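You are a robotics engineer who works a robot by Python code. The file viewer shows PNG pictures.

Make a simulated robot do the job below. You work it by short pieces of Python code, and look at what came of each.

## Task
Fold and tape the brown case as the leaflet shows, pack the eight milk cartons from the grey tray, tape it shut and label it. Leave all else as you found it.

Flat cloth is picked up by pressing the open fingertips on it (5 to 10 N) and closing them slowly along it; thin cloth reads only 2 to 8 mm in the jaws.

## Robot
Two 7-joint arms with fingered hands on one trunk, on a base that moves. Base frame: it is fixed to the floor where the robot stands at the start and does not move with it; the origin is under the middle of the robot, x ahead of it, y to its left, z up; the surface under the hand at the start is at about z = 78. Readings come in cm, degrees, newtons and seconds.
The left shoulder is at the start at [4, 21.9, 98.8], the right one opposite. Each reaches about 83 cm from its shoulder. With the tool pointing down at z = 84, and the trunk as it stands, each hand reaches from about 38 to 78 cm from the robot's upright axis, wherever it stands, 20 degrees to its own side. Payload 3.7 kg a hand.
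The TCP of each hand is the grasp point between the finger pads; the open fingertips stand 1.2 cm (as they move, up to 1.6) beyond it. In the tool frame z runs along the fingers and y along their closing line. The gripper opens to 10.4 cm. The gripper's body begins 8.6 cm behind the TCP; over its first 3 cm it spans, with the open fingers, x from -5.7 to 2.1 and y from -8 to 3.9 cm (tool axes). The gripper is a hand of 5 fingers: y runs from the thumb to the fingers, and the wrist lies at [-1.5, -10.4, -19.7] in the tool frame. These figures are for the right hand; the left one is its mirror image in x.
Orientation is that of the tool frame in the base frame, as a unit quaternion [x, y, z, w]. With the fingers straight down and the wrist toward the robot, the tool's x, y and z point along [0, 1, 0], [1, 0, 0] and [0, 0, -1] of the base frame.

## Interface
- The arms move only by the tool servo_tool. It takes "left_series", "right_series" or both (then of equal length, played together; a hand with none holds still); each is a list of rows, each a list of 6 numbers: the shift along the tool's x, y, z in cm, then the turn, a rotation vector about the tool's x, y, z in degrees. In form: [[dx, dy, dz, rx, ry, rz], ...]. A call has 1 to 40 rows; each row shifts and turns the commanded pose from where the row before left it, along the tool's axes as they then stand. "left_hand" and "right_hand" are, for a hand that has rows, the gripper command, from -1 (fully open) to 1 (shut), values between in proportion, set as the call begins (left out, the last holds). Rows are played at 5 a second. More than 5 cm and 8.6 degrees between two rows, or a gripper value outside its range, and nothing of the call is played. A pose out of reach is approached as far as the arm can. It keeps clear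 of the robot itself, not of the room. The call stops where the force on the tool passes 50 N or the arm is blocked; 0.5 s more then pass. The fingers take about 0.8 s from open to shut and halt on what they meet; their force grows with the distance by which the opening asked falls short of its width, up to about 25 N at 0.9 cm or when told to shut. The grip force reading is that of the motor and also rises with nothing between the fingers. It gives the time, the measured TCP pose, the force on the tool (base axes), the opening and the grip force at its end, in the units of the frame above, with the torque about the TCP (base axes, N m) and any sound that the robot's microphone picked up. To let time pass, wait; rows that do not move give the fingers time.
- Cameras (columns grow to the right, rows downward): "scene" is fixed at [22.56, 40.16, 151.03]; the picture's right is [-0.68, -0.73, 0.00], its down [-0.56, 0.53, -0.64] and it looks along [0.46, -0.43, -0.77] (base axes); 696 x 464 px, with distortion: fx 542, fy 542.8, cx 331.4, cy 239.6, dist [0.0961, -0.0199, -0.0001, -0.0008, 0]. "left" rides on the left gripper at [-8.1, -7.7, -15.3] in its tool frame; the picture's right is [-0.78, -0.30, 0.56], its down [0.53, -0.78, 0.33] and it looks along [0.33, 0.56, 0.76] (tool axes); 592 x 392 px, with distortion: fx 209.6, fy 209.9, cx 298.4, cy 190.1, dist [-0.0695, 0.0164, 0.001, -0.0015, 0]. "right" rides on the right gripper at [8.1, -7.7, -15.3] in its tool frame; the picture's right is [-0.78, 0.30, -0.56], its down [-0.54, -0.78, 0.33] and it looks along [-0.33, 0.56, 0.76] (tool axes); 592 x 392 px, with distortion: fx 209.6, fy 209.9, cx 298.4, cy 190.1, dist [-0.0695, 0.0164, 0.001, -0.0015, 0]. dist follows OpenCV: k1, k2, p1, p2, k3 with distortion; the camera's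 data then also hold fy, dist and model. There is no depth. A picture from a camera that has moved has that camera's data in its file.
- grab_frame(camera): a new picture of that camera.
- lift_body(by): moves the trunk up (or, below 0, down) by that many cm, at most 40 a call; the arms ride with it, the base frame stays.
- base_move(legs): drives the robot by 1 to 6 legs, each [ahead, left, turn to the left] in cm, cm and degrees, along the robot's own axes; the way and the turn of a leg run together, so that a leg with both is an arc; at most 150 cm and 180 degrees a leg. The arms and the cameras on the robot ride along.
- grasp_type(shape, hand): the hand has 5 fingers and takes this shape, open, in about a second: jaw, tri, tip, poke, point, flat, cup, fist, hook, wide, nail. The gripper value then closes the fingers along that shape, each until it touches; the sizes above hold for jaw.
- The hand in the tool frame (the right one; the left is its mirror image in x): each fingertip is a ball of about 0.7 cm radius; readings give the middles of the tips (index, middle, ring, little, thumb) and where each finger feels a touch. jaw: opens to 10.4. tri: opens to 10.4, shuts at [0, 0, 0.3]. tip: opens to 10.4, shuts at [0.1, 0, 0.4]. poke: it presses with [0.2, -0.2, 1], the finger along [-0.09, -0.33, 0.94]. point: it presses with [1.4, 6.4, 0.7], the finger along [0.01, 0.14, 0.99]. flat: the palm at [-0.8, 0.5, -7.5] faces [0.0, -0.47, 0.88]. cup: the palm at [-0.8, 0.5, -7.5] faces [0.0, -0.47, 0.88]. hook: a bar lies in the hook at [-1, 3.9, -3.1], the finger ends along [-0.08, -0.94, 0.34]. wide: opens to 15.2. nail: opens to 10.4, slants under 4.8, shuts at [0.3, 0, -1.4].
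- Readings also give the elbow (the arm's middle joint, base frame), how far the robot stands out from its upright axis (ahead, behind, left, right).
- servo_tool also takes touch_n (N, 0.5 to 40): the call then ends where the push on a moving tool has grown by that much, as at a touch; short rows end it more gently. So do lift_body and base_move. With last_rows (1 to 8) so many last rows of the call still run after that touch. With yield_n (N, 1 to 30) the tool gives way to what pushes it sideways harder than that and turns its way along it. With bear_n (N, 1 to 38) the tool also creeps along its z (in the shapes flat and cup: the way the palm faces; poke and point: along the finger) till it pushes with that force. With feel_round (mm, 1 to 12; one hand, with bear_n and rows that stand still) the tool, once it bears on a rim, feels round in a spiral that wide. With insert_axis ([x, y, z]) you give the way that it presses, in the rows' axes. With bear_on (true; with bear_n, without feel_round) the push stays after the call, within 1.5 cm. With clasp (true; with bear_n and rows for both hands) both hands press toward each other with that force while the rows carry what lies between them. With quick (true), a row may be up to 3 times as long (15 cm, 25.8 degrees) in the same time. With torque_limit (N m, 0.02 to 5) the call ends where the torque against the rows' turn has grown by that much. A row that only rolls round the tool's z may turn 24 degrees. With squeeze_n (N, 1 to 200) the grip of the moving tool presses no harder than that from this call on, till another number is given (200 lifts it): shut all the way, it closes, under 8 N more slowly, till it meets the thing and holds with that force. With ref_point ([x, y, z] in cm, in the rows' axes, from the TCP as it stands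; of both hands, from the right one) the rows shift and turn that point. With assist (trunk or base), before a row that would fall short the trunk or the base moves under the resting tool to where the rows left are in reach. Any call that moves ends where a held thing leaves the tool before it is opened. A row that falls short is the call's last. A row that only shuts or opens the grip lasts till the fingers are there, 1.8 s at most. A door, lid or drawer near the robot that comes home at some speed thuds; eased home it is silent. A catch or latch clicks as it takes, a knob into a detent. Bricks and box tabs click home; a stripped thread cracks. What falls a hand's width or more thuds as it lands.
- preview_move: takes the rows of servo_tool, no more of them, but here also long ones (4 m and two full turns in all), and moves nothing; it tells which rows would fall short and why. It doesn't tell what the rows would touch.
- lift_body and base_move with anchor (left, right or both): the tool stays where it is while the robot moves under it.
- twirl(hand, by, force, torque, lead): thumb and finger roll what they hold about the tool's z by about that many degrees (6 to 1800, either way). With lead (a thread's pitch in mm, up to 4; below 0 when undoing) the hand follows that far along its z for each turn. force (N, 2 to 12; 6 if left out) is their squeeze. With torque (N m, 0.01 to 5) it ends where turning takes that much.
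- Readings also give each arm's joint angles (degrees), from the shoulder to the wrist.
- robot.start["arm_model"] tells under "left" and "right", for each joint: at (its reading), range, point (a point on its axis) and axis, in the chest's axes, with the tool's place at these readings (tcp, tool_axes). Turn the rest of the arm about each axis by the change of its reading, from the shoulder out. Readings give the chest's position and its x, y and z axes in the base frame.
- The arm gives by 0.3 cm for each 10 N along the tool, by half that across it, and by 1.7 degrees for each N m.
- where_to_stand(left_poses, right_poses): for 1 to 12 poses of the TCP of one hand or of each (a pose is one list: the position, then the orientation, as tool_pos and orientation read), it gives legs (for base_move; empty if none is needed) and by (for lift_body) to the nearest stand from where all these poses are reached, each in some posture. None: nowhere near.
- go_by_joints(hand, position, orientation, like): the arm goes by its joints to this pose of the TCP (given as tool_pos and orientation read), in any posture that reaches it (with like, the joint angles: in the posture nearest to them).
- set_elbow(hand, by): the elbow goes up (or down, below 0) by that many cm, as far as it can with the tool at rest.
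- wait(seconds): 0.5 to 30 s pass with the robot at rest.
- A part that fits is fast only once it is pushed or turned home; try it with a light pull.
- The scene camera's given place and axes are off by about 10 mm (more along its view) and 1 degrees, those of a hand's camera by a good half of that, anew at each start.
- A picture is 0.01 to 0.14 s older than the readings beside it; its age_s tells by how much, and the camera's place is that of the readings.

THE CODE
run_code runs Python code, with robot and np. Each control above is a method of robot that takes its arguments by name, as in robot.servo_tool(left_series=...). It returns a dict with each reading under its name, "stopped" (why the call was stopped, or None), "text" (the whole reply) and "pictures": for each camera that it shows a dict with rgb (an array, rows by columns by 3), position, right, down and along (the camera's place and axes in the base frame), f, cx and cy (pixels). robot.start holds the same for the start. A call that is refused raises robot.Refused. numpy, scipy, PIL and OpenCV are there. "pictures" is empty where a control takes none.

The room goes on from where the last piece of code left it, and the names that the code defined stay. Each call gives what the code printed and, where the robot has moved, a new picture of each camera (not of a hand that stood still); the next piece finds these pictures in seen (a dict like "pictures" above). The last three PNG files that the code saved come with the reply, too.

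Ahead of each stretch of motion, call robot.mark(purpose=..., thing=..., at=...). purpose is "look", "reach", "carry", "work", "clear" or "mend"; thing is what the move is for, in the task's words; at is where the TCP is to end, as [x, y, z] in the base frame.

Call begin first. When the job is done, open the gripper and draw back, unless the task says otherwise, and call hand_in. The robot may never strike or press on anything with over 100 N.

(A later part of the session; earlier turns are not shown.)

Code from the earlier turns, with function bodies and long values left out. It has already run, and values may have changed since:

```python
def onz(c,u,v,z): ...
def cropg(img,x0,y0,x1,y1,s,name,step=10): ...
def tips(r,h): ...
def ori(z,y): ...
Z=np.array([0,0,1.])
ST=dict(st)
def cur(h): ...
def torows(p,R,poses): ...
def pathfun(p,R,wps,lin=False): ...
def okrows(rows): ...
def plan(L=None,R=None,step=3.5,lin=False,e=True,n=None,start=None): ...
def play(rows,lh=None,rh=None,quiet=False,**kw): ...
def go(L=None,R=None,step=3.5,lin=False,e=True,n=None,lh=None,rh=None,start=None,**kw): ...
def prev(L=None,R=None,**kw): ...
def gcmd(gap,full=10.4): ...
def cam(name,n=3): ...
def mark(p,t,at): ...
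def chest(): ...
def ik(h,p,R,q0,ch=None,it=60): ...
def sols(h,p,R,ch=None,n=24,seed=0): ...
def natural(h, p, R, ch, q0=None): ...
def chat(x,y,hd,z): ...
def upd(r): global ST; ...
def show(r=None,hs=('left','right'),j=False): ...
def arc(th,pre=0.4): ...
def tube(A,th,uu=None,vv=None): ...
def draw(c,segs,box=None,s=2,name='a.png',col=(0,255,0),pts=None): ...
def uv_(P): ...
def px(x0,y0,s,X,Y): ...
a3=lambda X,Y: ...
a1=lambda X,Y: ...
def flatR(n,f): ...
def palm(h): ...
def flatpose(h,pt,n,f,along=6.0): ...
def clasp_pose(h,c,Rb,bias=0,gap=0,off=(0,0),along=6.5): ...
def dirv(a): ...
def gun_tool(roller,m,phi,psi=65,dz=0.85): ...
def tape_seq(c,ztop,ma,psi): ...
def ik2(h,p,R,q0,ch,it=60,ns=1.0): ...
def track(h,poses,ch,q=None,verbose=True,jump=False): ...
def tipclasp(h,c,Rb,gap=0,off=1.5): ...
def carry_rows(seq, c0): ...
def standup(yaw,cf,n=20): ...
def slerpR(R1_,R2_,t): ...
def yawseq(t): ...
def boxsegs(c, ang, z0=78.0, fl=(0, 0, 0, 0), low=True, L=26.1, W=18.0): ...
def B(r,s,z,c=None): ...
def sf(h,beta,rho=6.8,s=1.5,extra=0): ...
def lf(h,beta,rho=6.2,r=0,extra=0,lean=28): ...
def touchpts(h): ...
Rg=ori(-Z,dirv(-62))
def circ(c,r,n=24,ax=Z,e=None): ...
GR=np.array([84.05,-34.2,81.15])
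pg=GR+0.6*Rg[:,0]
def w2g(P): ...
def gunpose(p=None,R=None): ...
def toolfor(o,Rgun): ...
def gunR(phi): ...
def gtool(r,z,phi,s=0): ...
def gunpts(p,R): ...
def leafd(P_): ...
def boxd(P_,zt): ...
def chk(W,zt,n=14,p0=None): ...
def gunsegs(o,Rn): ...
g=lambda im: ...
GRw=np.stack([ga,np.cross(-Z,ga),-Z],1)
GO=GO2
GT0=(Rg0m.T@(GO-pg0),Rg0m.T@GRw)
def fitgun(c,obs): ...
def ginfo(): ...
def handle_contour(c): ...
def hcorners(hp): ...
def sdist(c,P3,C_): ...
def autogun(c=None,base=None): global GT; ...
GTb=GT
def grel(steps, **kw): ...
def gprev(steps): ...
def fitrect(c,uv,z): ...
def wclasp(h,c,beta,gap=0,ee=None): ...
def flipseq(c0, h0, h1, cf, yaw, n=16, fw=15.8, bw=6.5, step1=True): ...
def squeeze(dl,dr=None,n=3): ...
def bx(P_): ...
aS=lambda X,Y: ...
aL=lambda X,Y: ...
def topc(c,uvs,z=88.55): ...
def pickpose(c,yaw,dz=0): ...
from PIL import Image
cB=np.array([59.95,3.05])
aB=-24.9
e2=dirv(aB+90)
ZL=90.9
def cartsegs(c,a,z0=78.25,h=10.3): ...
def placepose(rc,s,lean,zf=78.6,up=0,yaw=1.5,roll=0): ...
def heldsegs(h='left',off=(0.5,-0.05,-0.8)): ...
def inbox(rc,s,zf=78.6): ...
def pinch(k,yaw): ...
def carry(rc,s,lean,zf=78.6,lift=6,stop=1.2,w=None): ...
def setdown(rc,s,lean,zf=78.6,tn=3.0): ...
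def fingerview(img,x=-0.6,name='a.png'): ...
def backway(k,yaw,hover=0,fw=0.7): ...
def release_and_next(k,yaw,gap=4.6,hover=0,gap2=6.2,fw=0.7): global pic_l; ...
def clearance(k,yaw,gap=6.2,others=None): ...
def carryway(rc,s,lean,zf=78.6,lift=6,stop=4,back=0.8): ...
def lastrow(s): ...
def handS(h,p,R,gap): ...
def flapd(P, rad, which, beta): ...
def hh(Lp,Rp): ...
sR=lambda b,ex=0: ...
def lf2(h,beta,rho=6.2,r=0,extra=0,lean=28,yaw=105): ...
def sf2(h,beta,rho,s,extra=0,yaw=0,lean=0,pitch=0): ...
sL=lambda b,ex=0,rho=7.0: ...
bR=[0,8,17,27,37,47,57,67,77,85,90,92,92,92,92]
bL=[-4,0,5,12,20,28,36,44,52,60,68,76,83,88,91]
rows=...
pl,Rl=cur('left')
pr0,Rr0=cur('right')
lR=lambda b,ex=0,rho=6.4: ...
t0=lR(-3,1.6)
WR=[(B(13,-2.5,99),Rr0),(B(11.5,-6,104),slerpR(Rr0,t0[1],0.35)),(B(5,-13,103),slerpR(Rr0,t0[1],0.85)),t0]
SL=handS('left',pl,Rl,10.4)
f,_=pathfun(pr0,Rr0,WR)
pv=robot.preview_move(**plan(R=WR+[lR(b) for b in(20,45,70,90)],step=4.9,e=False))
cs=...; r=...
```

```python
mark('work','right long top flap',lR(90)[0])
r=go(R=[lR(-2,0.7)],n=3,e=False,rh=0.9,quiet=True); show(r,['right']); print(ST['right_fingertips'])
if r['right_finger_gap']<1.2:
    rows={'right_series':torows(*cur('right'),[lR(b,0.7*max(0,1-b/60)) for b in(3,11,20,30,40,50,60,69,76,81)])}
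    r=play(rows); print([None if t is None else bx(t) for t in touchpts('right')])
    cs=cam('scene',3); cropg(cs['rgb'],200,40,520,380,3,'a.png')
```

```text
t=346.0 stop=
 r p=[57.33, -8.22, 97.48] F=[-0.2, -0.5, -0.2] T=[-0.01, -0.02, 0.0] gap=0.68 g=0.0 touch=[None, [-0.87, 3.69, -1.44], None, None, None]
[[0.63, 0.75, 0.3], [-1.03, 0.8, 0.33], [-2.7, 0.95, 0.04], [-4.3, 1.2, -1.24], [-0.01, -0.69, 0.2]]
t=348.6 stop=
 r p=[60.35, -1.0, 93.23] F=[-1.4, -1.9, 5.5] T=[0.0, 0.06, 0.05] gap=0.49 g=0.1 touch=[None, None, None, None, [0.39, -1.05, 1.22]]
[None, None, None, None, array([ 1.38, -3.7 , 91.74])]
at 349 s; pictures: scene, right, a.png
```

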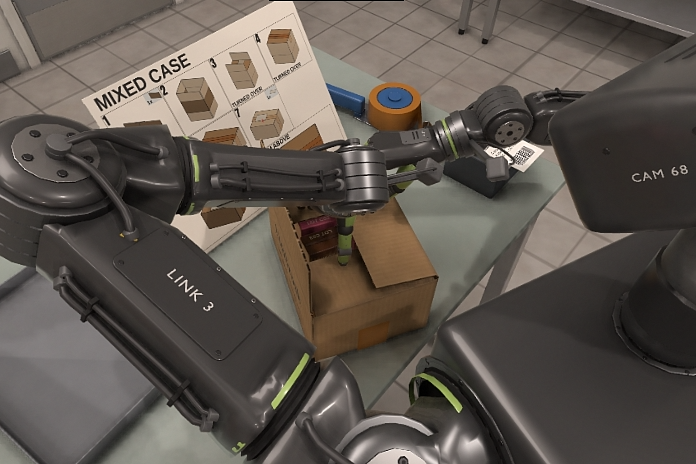

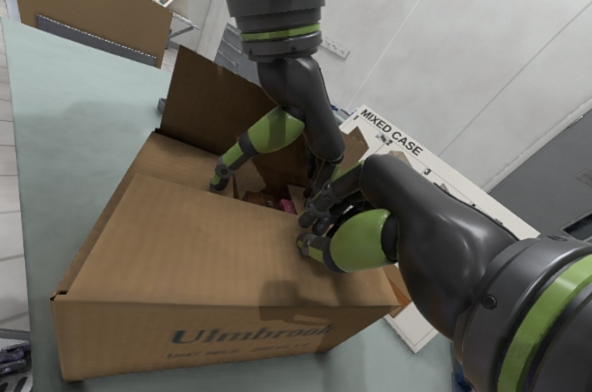

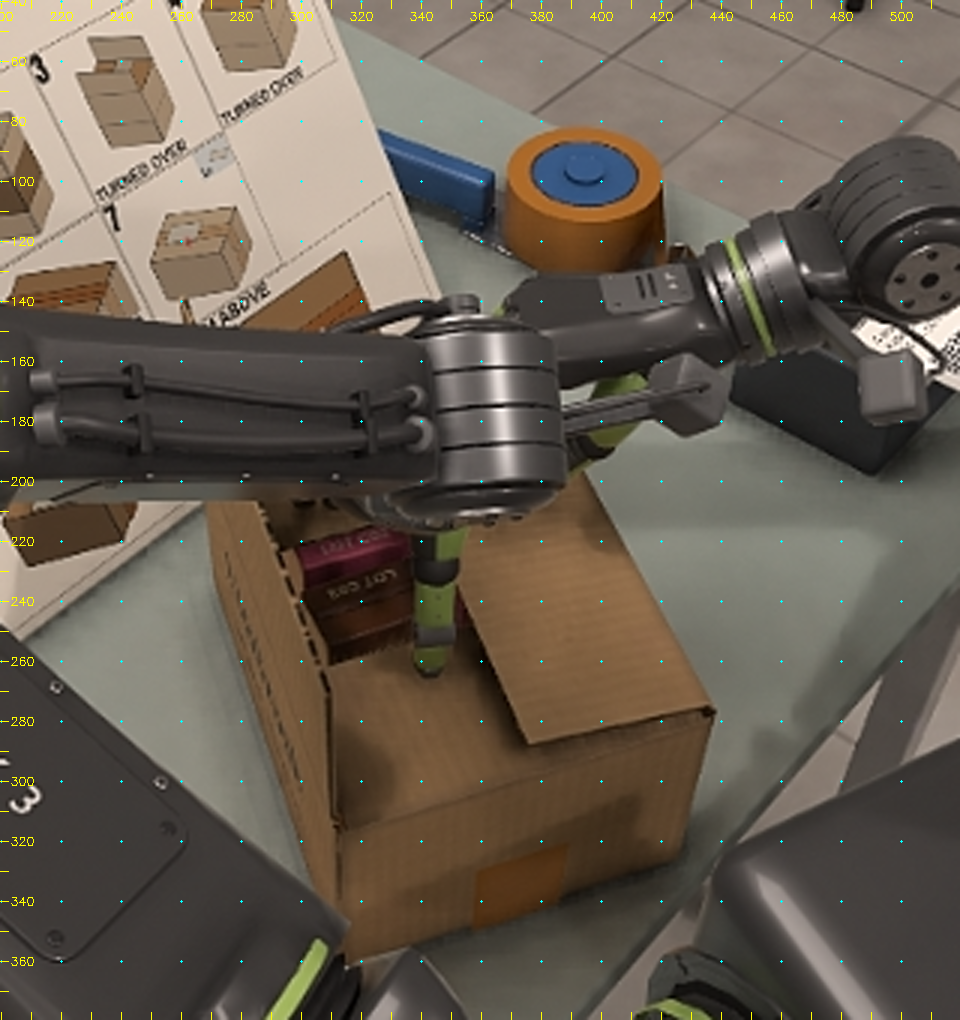

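```python
pl,Rl=cur('left'); pr0,Rr0=cur('right')
Rs=ori(-Z,-e2)
def lL(b,ex=0,r=-9.8):
    rho=7.4-2.4*max(b,0)/90; bb=np.radians(b)
    s=9.0-rho*np.sin(bb)+(0.95+ex)*np.cos(bb); z=ZL+rho*np.cos(bb)+(0.95+ex)*np.sin(bb)
    return B(r,s,z)-Rs@np.array([0,-3.8,0.3]),Rs
t0=lL(0,1.2)
WL=[(B(-0.5,2.8,99),Rl),(B(-3,4.5,103.5),slerpR(Rl,Rs,0.35)),(B(-8.5,7.4,103.3),slerpR(Rl,Rs,0.9)),(t0[0]+2.5*Z,Rs),t0]
SR=handS('right',pr0-0.6*Z,Rr0,0.5); f,_=pathfun(pl,Rl,WL)
for t in np.linspace(0,1,12):
    SL=handS('left',*f(t),6.2 if t>0.3 else 10.4); print(bx(f(t)[0]),flapd(*SL,'left',0),hh(SL,SR))
for b in(0,20,45,70,90):
    SL=handS('left',*lL(b),6.2); print(b,bx(lL(b)[0]),flapd(*SL,'left',b),hh(SL,SR))
track('left',WL+[lL(45),lL(90)],chest())
pv=robot.preview_move(**plan(L=WL+[lL(b) for b in(20,45,70,90)],step=4.9,e=False)); print(pv['text'][:300])
```

```text
[-0.13  2.46 91.43] (1.1, 19) (1.1, (7, 6))
[-0.38  2.69 97.79] (1.2, 16) (2.5, (4, 10))
[ -0.84   3.07 100.52] (2.3, 16) (3.3, (4, 10))
[ -1.59   3.59 102.31] (3.4, 0) (2.9, (4, 7))
[ -2.49   4.18 103.33] (3.5, 0) (3.8, (5, 7))
[ -3.4    4.76 103.5 ] (2.9, 0) (4.2, (5, 7))
[ -4.38   5.42 103.49] (2.4, 0) (5.0, (5, 7))
[ -5.45   6.12 103.47] (2.3, 0) (6.1, (9, 7))
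[ -6.57   6.76 103.42] (2.4, 0) (6.9, (13, 7))
[ -7.74   7.23 103.36] (2.7, 0) (7.8, (13, 7))
[ -9.1    7.41 102.84] (2.4, 0) (8.4, (17, 7))
[-9.8   7.35 98.6 ] (1.2, 0) (7.8, (17, 7))
0 [-9.8   6.15 98.6 ] (0.0, 0) (7.2, (17, 7))
20 [-9.8   3.74 97.98] (0.1, 0) (6.3, (17, 7))
45 [-9.8   1.49 96.26] (0.1, 0) (5.5, (18, 20))
70 [-9.8   0.33 93.99] (0.1, 0) (5.1, (18, 3))
90 [-9.8   0.2  92.15] (0.1, 0) (4.9, (18, 3))
l [61.  6. 99.] [ 118.   33. -101.  127.   74.  -78.   86.] 0.0 el [ 57.  39. 123.] wr [ 51.  11. 119.]
l [ 59.   8. 104.] [113.  48. -87. 126.  89. -69.  41.] 0.0 el [ 55.  46. 119.] wr [ 54.  17. 123.]
l [ 55.  13. 103.] [ 96.  57. -71. 120. 120. -75. -23.] 0.0 el [ 54.  50. 113.] wr [ 60.  23. 123.]
l [ 54.  14. 101.] [ 89.  56. -67. 121. 121. -77. -32.] 0.0 el [ 54.  50. 111.] wr [ 60.  23. 121.]
l [54. 14. 99.] [ 84.  57. -66. 123. 117. -76. -32.] 0.0 el [ 54.  50. 109.] wr [ 60.  23. 118.]
l [52.  9. 96.] [ 82.  47. -69. 125. 108. -71. -23.] 0.0 el [ 57.  46. 108.] wr [ 57.  17. 116.]
l [51.  7. 92.] [ 77.  46. -71. 126. 101. -68. -22.] 0.0 el [ 57.  45. 106.] wr [ 57.  16. 112.]
every row is in reach
left fingertips at the last pose, as now bent (base frame): [[48.3, 2.7, 91.7], [49.8, 1.9, 91.6], [51.2, 1.2, 92.0], [52.7, 0.7, 93.9], [53.5, 12.8, 91.9]]
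at 351 s; pictures: scene
```

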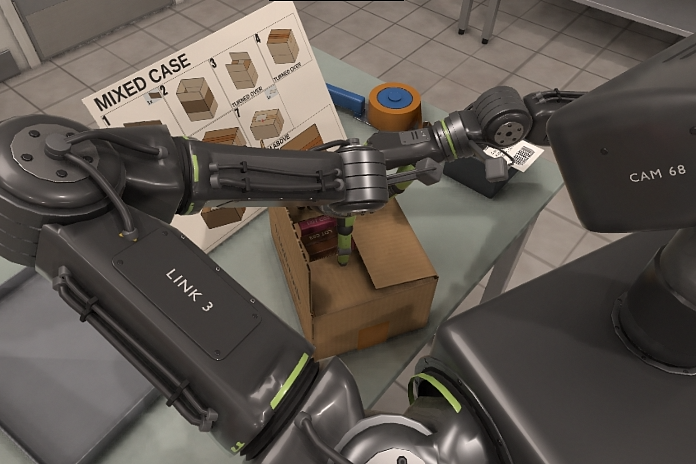

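```python
mark('work','right long top flap',pr0-0.6*Z)
r=go(R=[(pr0-0.6*Z,Rr0)],n=2,e=False,quiet=True); show(r); print([None if t is None else bx(t) for t in touchpts('right')])
mark('reach','left long top flap',t0[0])
rows=plan(L=WL,step=3.8)['left_series']
r=play({'left_series':rows[:2]},quiet=True)
r=play({'left_series':rows[2:]},lh=gcmd(6.2)); print(ST['left_fingertips'])
cs=cam('scene',3); cropg(cs['rgb'],200,40,520,380,3,'a.png');
```

```text
t=351.9 stop=
 l p=[60.87, 5.35, 91.42] F=[-1.2, -0.7, 3.4] T=[-0.01, -0.03, 0.03] gap=9.31 g=0.1 touch=[None, [0.78, 6.17, 1.24], None, None, [-0.37, -6.21, 0.96]]
 r p=[60.46, -0.97, 92.9] F=[0.8, 0.5, 8.8] T=[-0.01, 0.07, -0.02] gap=0.61 g=0.2 touch=[None, None, None, None, [0.25, -1.28, 1.2]]
[None, None, None, None, array([ 1.53, -3.87, 91.3 ])]
t=357.1 stop=
 l p=[54.34, 14.17, 98.24] F=[0.4, 0.5, -1.2] T=[0.0, 0.02, -0.01] gap=6.2 g=0.1
[[-0.56, 3.77, 0.4], [1.13, 3.84, 0.38], [2.69, 3.93, -0.07], [4.15, 4.13, -1.15], [0.01, -3.91, 0.27]]
at 357 s; pictures: scene, right, left, a.png
```

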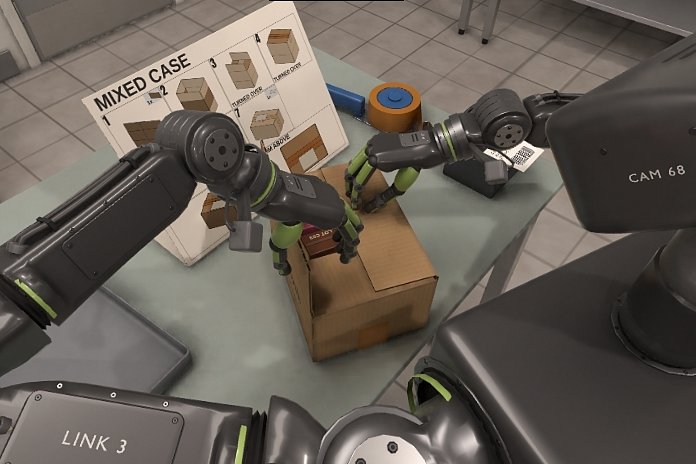

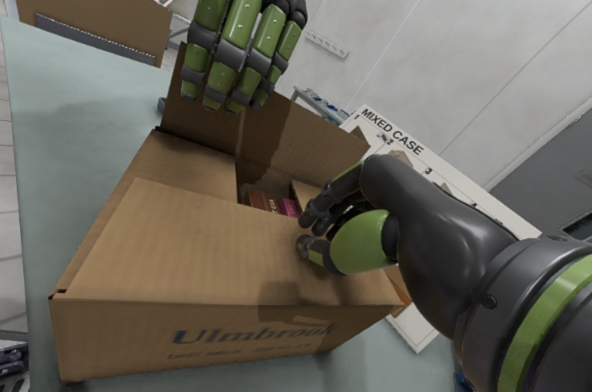

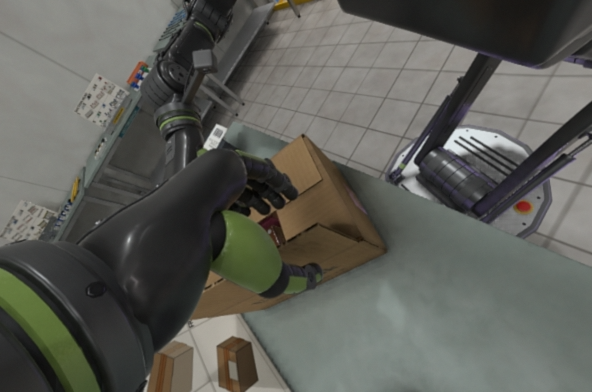

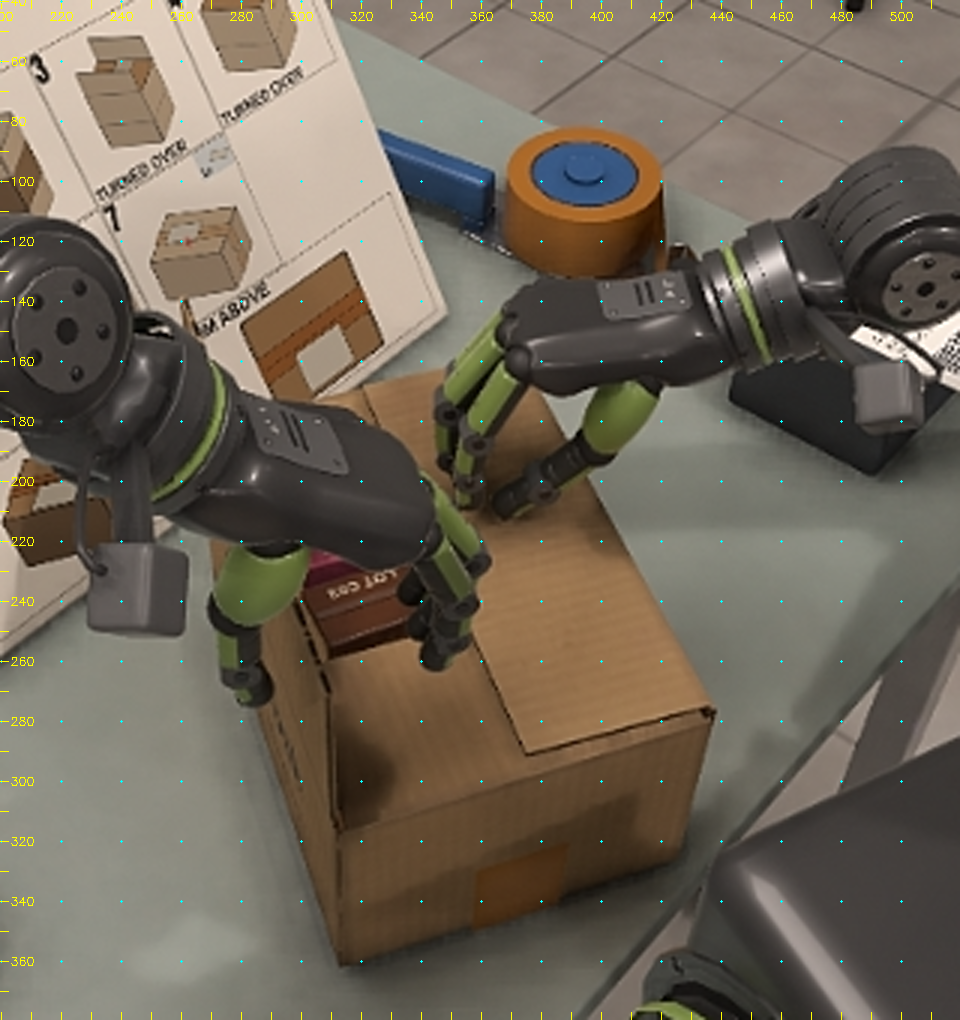

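```python
SR=handS('right',*cur('right'),0.6); d=[flapd(*SR,'left',b) for b in(50,60,70,80,90)]; print(d)
if min(a[0] for a in d)>0.1:
    mark('work','left long top flap',lL(90)[0])
    r=play({'left_series':torows(*cur('left'),[lL(b) for b in(1,9,19,30,41,52,62,71,79,84,87)])}); print([None if t is None else bx(t) for t in touchpts('left')])
    cs=cam('scene',3); cropg(cs['rgb'],200,40,520,380,3,'a.png');
```

```text
[(2.1, 6), (1.2, 5), (0.6, 5), (1.3, 4), (2.0, 4)]
t=359.7 stop=
 l p=[51.07, 7.21, 93.02] F=[-1.4, -1.5, 6.7] T=[0.18, -0.06, 0.03] gap=5.86 g=0.0 touch=[None, None, None, None, [-0.37, -3.94, 1.19]]
[None, None, None, None, array([-10.14,   3.99,  91.86])]
at 360 s; pictures: scene, left, a.png
```

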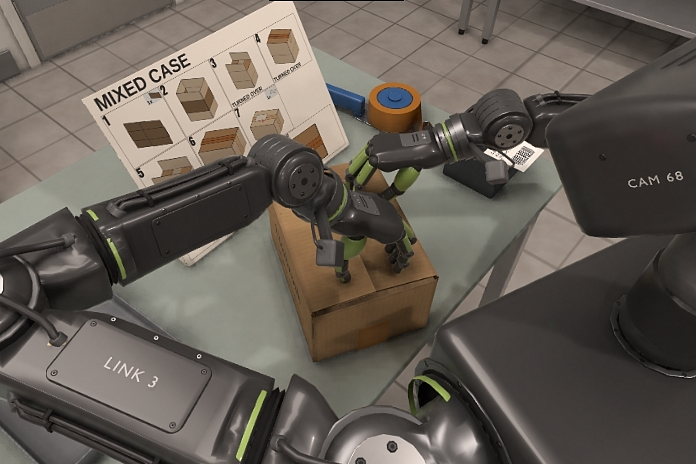

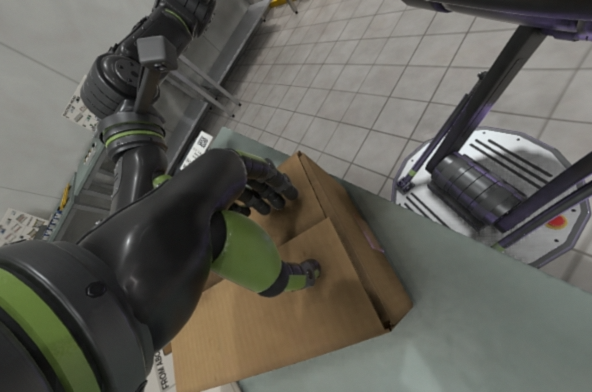

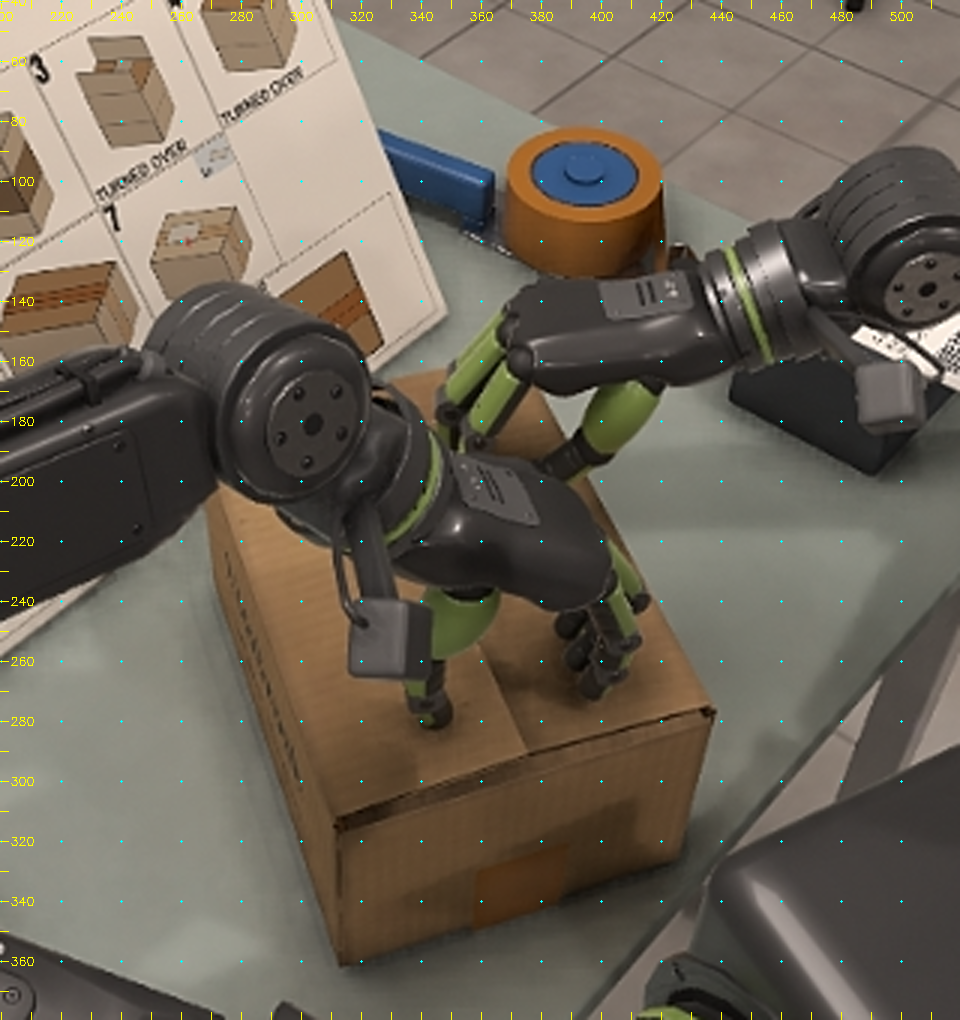

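```python
mark('work','long top flaps',cur('left')[0]-0.8*Z)
r=upd(robot.servo_tool(left_series=[[0,0,0.3,0,0,0]]*2+[[0]*6]*4,bear_n=17,bear_on=True)); show(r,j=True); print([None if t is None else bx(t) for t in touchpts('left')],[None if t is None else bx(t) for t in touchpts('right')])
cs=cam('scene',4); cl=cam('left',3); cr=cam('right',3)
draw(cs,boxsegs(cB,aB,low=False,fl=(None,)*4),(240,140,470,380),4,'a.png');
Image.fromarray(g(cl['rgb'])).resize((1184,784),Image.LANCZOS).save('b.png');Image.fromarray(g(cr['rgb'])).resize((1184,784),Image.LANCZOS).save('c.png')
```

```text
t=361.4 stop=
 l p=[50.88, 7.0, 92.45] F=[-1.1, -2.3, 19.8] T=[0.2, -0.01, -0.02] gap=6.62 g=7.9 touch=[[-1.05, 3.95, 1.22], [0.59, 3.74, 1.23], None, None, [-0.43, -4.33, 1.25]] q=[103.3, 45.9, -100.4, 126.1, 112.8, -49.6, -27.6] el=[56.84, 45.56, 115.01]
 r p=[60.35, -0.94, 92.81] F=[1.8, 0.7, 8.0] T=[0.04, 0.03, -0.04] gap=0.68 g=0.1 touch=[None, None, None, None, [0.27, -1.22, 1.2]] q=[66.8, 48.5, -72.0, 119.6, 78.1, -32.8, 7.6] el=[31.97, -38.8, 101.84]
  left_mean force: [-0.99, -2.08, 17.06]
  left_still pressing with: 17
  right_mean force: [2.45, 0.87, 7.18]
[array([-10.95,  -4.18,  91.22]), array([-9.31, -3.98, 91.23]), None, None, array([-10.29,   4.1 ,  91.2 ])] [None, None, None, None, array([ 1.42, -3.83, 91.24])]
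at 361 s; pictures: scene, left, a.png, b.png, c.png
```

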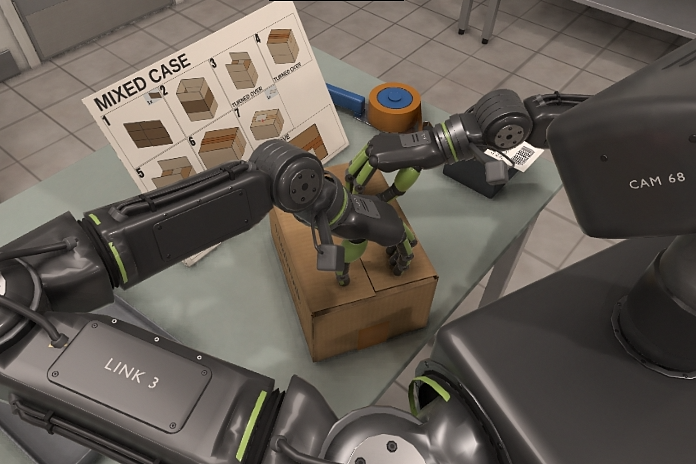

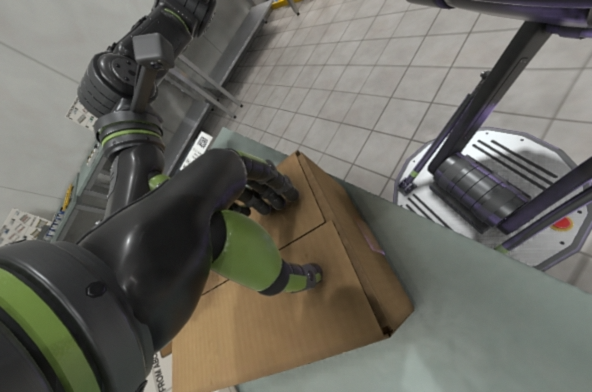

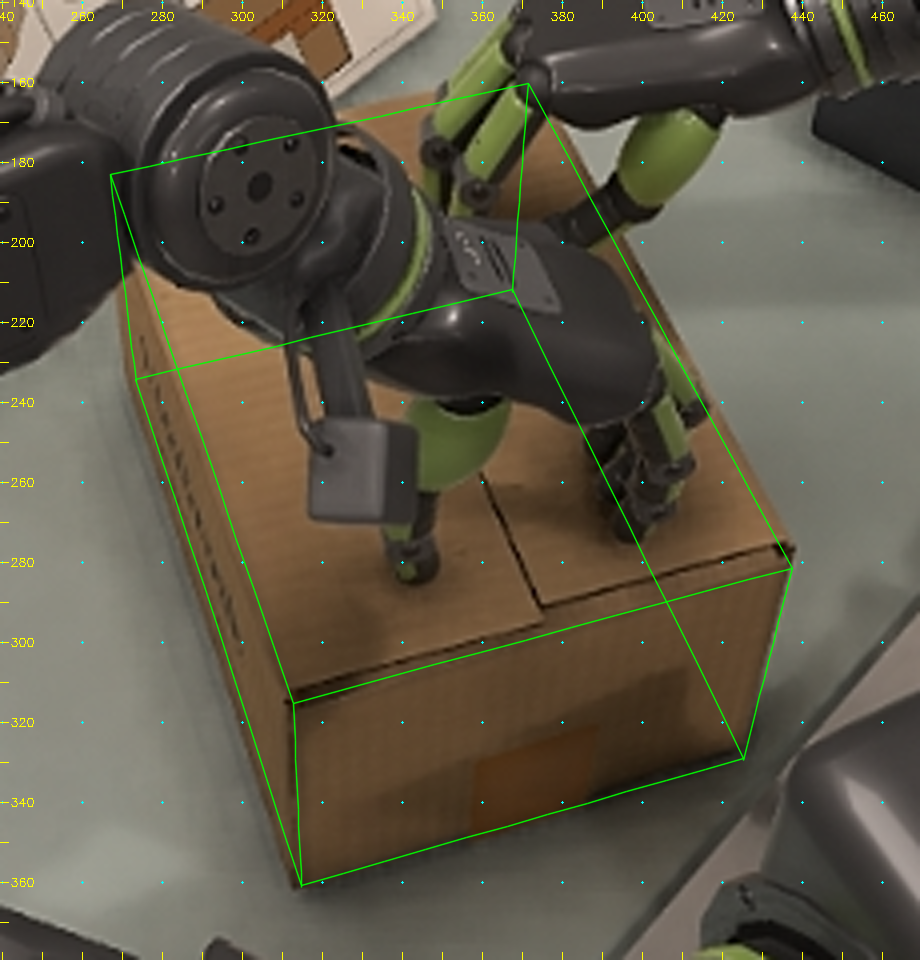

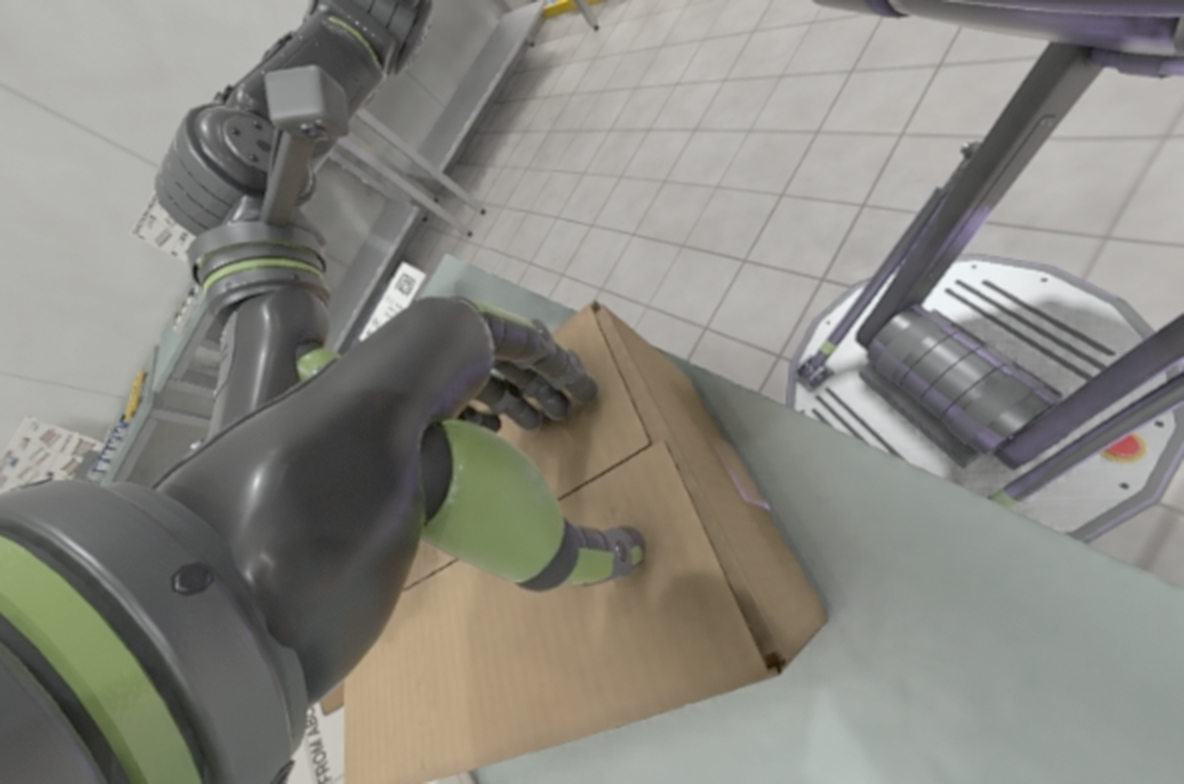

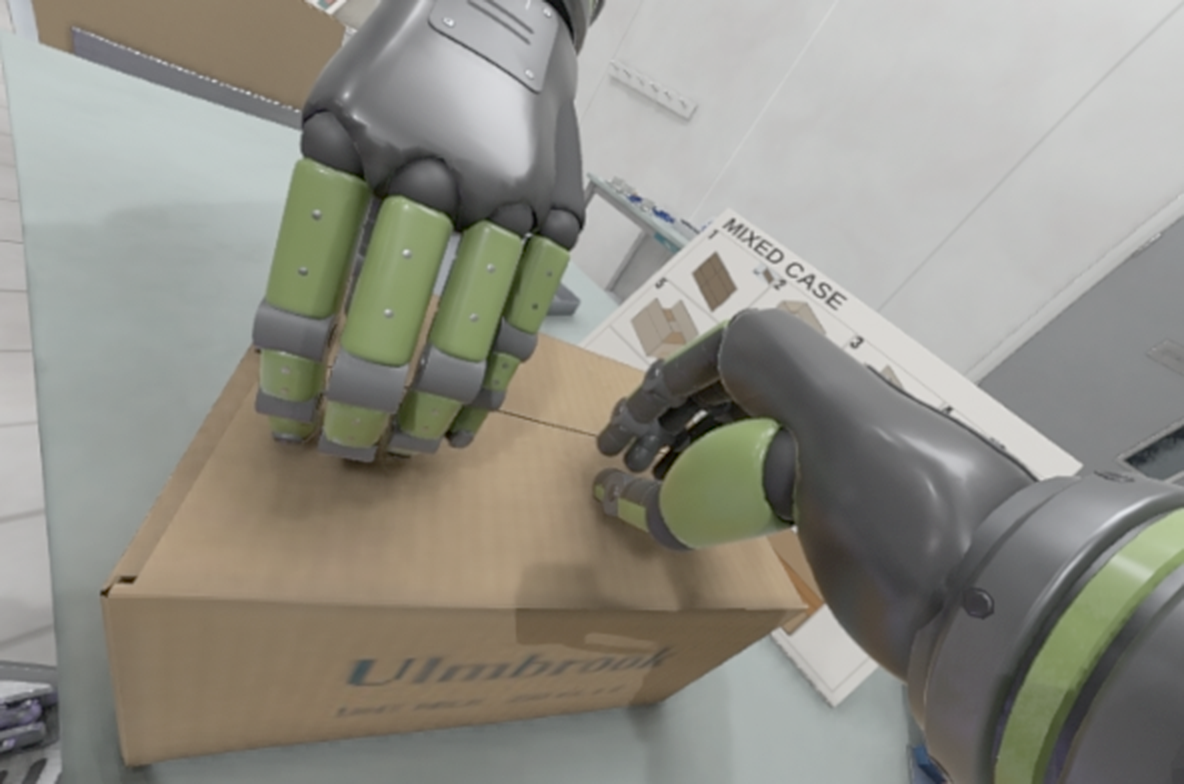

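```python
ZT=91.2
print(GR,GO,pg,Rg.round(2),GRw.round(2))
pr0,Rr0=cur('right'); Rg=ori(-Z,dirv(-62))
WR=[(pr0+6*Z-2*e2,Rr0),(np.array([67,-17,102.]),slerpR(Rr0,Rg,0.5)),(np.array([77,-29,97.]),Rg)]
qs=track('right',WR,chest())
SL=handS('left',*cur('left'),6.2); f,_=pathfun(pr0,Rr0,WR)
print([hh(SL,handS('right',*f(t),0.6))[0] for t in np.linspace(0,1,10)])
ch=chat(18.3,2,0,110.3)
pgn=np.array([GR[0],GR[1],80.7])+0.6*Rg[:,0]
qs=track('right',[WR[-1],(pgn+8*Z,Rg),(pgn,Rg)],ch,q=qs[-1],jump=True)
GT=GTb
q2=track('right',[(pgn+12*Z,Rg),(np.array([78,-22,104.]),slerpR(Rg,gtool(18,95,-30)[1],0.6)),gtool(18,95,-30)],ch,q=qs[-1])
for zc in(110,101):
    print(zc); track('right',[gtool(18,95,-30),gtool(14.4,86,-30),gtool(13,92.2,-20),gtool(5,92.2,0),gtool(-11,92.2,17),gtool(-14.2,91,30),gtool(-14.2,85.5,30),gtool(-14.2,85.5,10)],chat(6,2.9,0,zc),q=q2[-1],jump=True)
    track('left',[cur('left')],chat(6,2.9,0,zc),jump=True)
prev(R=WR);
```

```text
[ 84.05 -34.2   81.15] [ 72.11537161 -31.21265335  81.15      ] [ 84.57976856 -33.91831706  80.7       ] [[ 0.88  0.47 -0.  ]
 [ 0.47 -0.88 -0.  ]
 [-0.    0.   -1.  ]] [[ 0.97 -0.24 -0.  ]
 [-0.24 -0.97 -0.  ]
 [ 0.    0.   -1.  ]]
r [60. -3. 99.] [ 71.  51. -65. 121.  87. -40.   7.] 0.0 el [ 31. -40. 104.] wr [ 50. -19. 111.]
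r [ 67. -17. 102.] [ 84.  49. -65. 113.  59. -74.  60.] 0.0 el [ 33. -39. 108.] wr [ 52. -20. 119.]
r [ 77. -29.  97.] [ 94.  23. -83.  61.  52. -94.  81.] 0.0 el [ 43. -30. 112.] wr [ 71. -20. 117.]
[4.7, 5.7, 8.8, 12.6, 16.1, 17.7, 20.0, 23.2, 25.5, 27.8]
r [ 77. -29.  97.] [103.  39. -99.  81.  64. -99. 100.] 0.0 el [ 48. -38. 116.] wr [ 71. -20. 117.]
r [ 85. -34.  89.] [ 90.  31. -95.  52.  56. -83.  87.] 0.0 el [ 50. -34. 110.] wr [ 78. -25. 108.]
r [ 85. -34.  81.] [ 80.  29. -89.  48.  48. -78.  89.] 0.0 el [ 51. -33. 105.] wr [ 78. -25. 100.]
r [ 85. -34.  93.] [ 90.  31. -85.  52.  50. -90.  83.] 0.0 el [ 50. -34. 110.] wr [ 78. -25. 112.]
r [ 78. -22. 104.] [ 72.  63. -61. 110.  48. -53. 109.] 0.0 el [ 37. -48. 106.] wr [ 59. -29. 114.]
r [ 81.  -7. 106.] [ 45.  36. -41.  98.  12. -16. 121.] 0.0 el [ 42. -38.  93.] wr [ 64. -21. 102.]
110
r [ 81.  -7. 106.] [ 70.  28. -64.  59.  39.   5. 107.] 0.0 el [ 37. -32. 101.] wr [ 64. -21. 102.]
r [78. -6. 97.] [ 54.  25. -52.  64.  38.   7.  94.] 0.0 el [ 34. -31.  94.] wr [ 61. -19.  93.]
r [ 75.  -4. 104.] [ 50.  25. -42.  77.  36.  -0.  83.] 0.0 el [ 33. -32.  93.] wr [ 59. -18.  99.]
r [ 64.   1. 105.] [ 32.  21. -32. 100.  23.  -0.  67.] 0.0 el [ 27. -29.  85.] wr [ 50. -14.  96.]
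r [ 46.   9. 104.] [  9.  12. -36. 125.   5.  -2.  48.] 0.0 el [ 16. -25.  79.] wr [34. -7. 94.]
r [ 41.  12. 102.] [  5.  15. -43. 125.  -1.   8.  39.] 0.0 el [ 14. -26.  79.] wr [31. -5. 91.]
r [41. 12. 96.] [  1.  16. -44. 117.   0.  20.  35.] 0.0 el [ 12. -27.  79.] wr [31. -5. 86.]
r [44. 10. 98.] [ -1.  11. -38. 121.  11.   6.  40.] 0.0 el [ 11. -24.  79.] wr [32. -6. 88.]
l [51.  7. 92.] [ 83.  29. -75.  85. 114. -81. -60.] 0.0 el [ 38.  38. 107.] wr [ 57.  16. 112.]
101
r [ 81.  -7. 106.] [ 82.  30. -71.  61.  53.  -1. 103.] 0.0 el [ 38. -33.  98.] wr [ 64. -21. 102.]
r [78. -6. 97.] [ 59.  27. -48.  72.  43.  -5.  91.] 0.0 el [ 35. -32.  87.] wr [ 61. -19.  93.]
r [ 75.  -4. 104.] [ 58.  26. -39.  81.  38. -12.  85.] 0.0 el [ 35. -32.  87.] wr [ 59. -18.  99.]
r [ 64.   1. 105.] [ 42.  21. -30. 105.  20. -13.  76.] 0.0 el [ 31. -30.  80.] wr [ 50. -14.  96.]
r [ 46.   9. 104.] [ 23.  11. -37. 133.  -2. -21.  63.] 0.0 el [ 24. -24.  73.] wr [34. -7. 94.]
r [ 41.  12. 102.] [ 17.  12. -44. 135. -11. -12.  55.] 0.0 el [ 21. -25.  72.] wr [31. -5. 91.]
r [41. 12. 96.] [  8.  13. -43. 130. -13.   1.  52.] 0.0 el [ 16. -25.  70.] wr [31. -5. 86.]
r [44. 10. 98.] [  8.   7. -37. 132.  -5. -14.  59.] 0.0 el [ 16. -22.  70.] wr [32. -6. 88.]
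l [51.  7. 92.] [ 92.  27. -73.  82. 121. -88. -56.] 0.0 el [ 39.  37. 103.] wr [ 57.  16. 112.]
every row is in reach
right fingertips at the last pose, as now bent (base frame): [[78.2, -29.7, 96.2], [76.7, -30.5, 96.2], [75.3, -31.2, 96.5], [74.0, -32.1, 97.8], [76.7, -28.2, 96.3]]
at 361 s; pictures: scene
```

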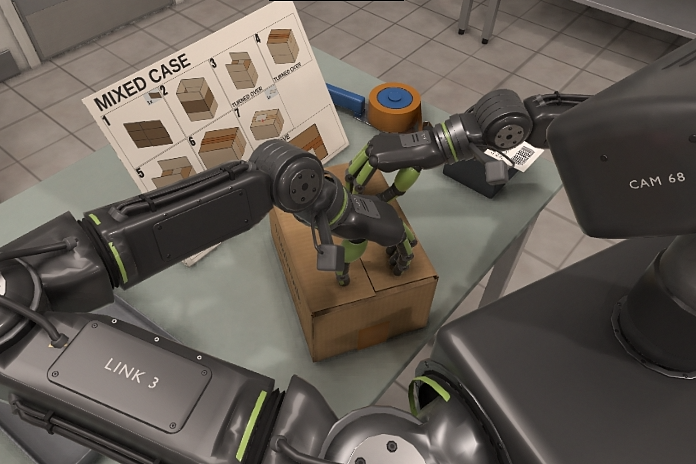

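```python
mark('reach','tape gun',pgn)
r=go(R=WR,step=4.0,rh=-1); 
r=upd(robot.grasp_type(shape='wide',hand='right'))
r=upd(robot.base_move(legs=[[0.5,-8.4,15.3]],anchor='both')); show(r,j=True); print(ST['robot x, y, heading'])
cs=cam('scene',4); cr=cam('right',3)
draw(cr,gunsegs(GO,GRw),None,2,'a.png');
draw(cs,gunsegs(GO,GRw)+boxsegs(cB,aB,low=False,fl=(None,)*4,z0=78.3),(240,60,470,380),4,'b.png');
```

```text
t=366.3 stop=
 r p=[77.32, -28.94, 96.64] F=[-0.1, -0.1, 0.3] T=[0.02, -0.02, 0.04] gap=9.85 g=0.0
  left_still pressing with: 17
t=370.2 stop=
 l p=[51.0, 7.1, 92.37] F=[-1.6, 1.6, 17.1] T=[-0.08, 0.17, -0.07] gap=5.99 g=0.5 touch=[[-1.05, 3.9, 1.3], [0.72, 3.74, 1.15], None, None, [-0.48, -4.18, 1.17]] q=[97.6, 42.2, -96.7, 118.4, 120.4, -58.2, -47.9] el=[47.52, 43.97, 114.22]
 r p=[77.09, -29.11, 96.65] F=[-0.2, -0.1, 0.5] T=[-0.04, 0.02, -0.01] gap=15.14 g=0.1 q=[87.7, 39.4, -76.3, 82.7, 48.6, -108.7, 94.0] el=[48.53, -38.24, 110.44]
  left_still pressing with: 17
[18.52, 2.23, -0.3]
at 370 s; pictures: scene, right, left, a.png, b.png
```

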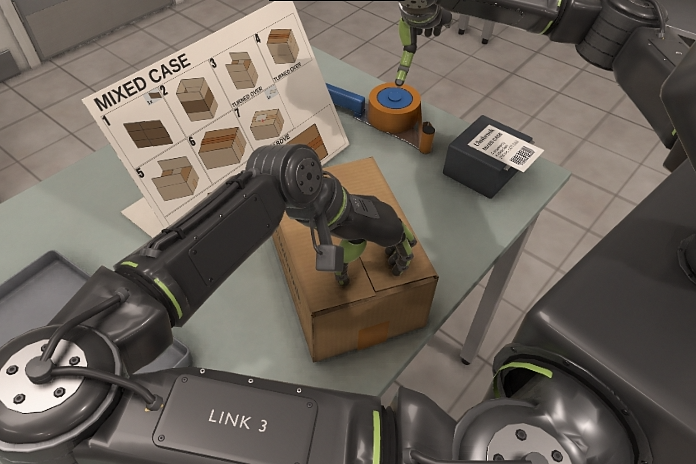

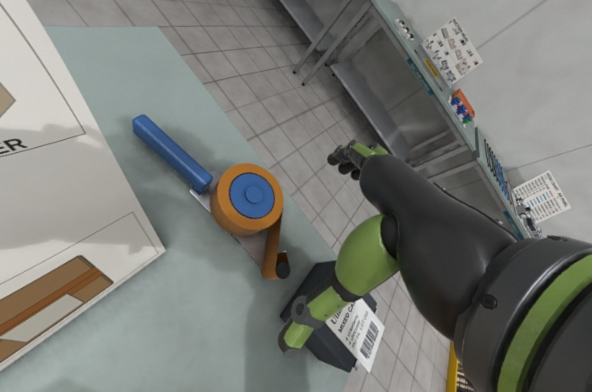

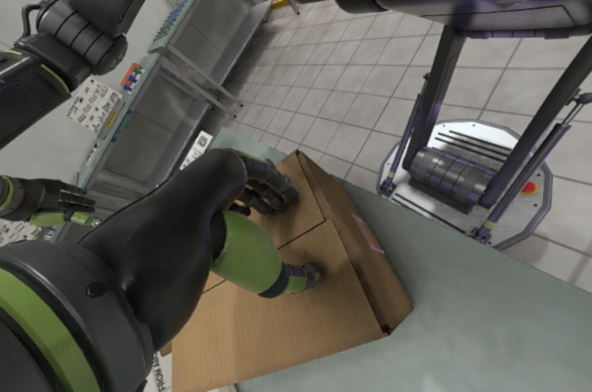

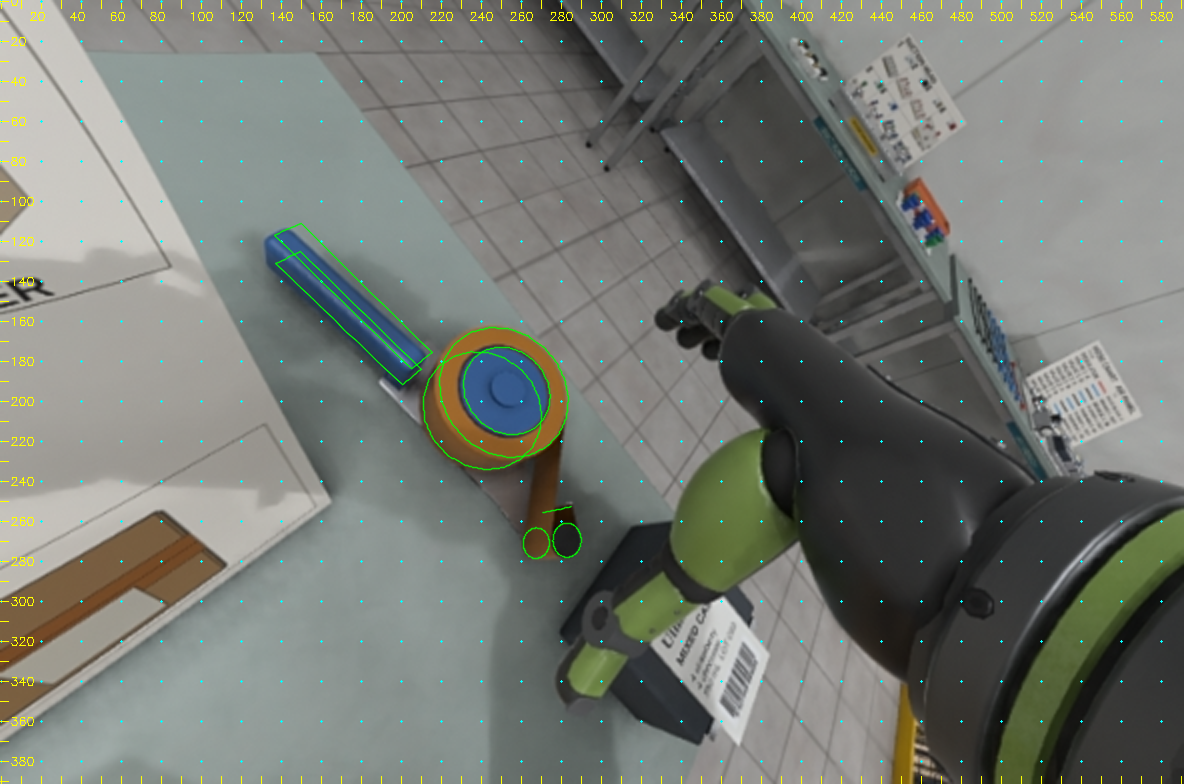

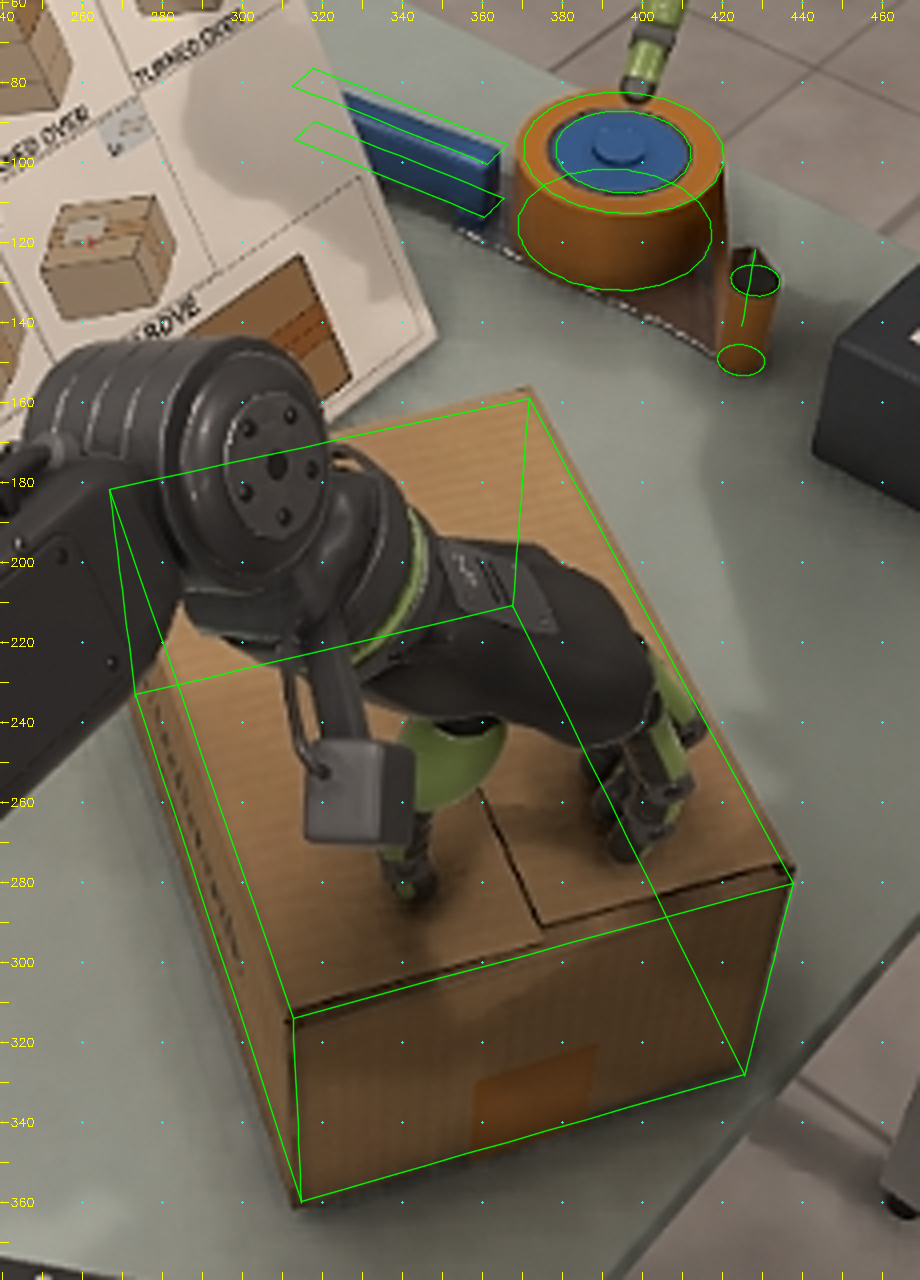

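```python
for nm_,uv,z_ in(('NL',(311,315.5),90.9),('NR',(438,277.5),90.9),('FR',(371.8,156.3),91.0),('seam near',(375,291.5),91.2),('seam mid',(359.5,257),91.2),('far edge',(325,167.5),91.0),('NL bot',(313.5,361.5),78.05),('NR bot',(426,326),78.05)): print(nm_,bx(onz(cs,*uv,z_)))
r=go(R=[(pgn+9*Z-np.array([1.0,-0.7,0]),Rg),(pgn+4.5*Z,Rg)],step=3.5,rh=-0.85,quiet=True)
r=go(R=[(pgn,Rg)],step=1.5,quiet=True); show(r,['right'])
r=upd(robot.servo_tool(right_series=[[0]*6],right_hand=1,squeeze_n=200)); show(r,j=True)
cr=cam('right',3); GT=GT0
draw(cr,gunsegs(*gunpose()),None,2,'a.png');
```

```text
NL [-13.04   9.25  90.9 ]
NR [-12.47  -9.32  90.9 ]
FR [13.83 -9.3  91.  ]
seam near [-1.222e+01 -6.000e-02  9.120e+01]
seam mid [-5.98e+00 -5.00e-02  9.12e+01]
far edge [13.6  -0.97 91.  ]
NL bot [-13.03   9.22  78.05]
NR bot [-12.53  -9.34  78.05]
t=372.9 stop=
 r p=[84.69, -33.69, 80.75] F=[-0.3, -0.5, 1.1] T=[0.03, 0.01, 0.05] gap=14.19 g=0.1 touch=[None, None, None, None, [-0.28, -5.39, -2.47]]
  left_still pressing with: 17
t=374.4 stop=
 l p=[51.0, 7.11, 92.37] F=[-0.7, 0.8, 16.7] T=[-0.07, 0.13, -0.08] gap=5.99 g=0.2 touch=[[-1.03, 3.9, 1.22], [0.64, 3.74, 1.2], None, None, [-0.42, -4.2, 1.18]] q=[97.9, 42.3, -96.5, 118.5, 120.7, -58.4, -47.8] el=[47.55, 43.9, 113.96]
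 r p=[84.72, -33.7, 80.94] F=[1.4, -1.5, 3.0] T=[-0.03, -0.04, 0.0] gap=12.24 g=0.1 touch=[[0.54, 4.68, -2.52], None, None, None, [-0.32, -5.64, -2.49]] q=[75.8, 29.7, -80.7, 51.3, 41.7, -80.9, 88.1] el=[50.43, -33.75, 104.03]
  left_mean force: [-1.31, 0.91, 17.05]
  left_still pressing with: 17
  right_mean force: [0.27, -0.2, 1.17]
at 374 s; pictures: scene, right, a.png
```

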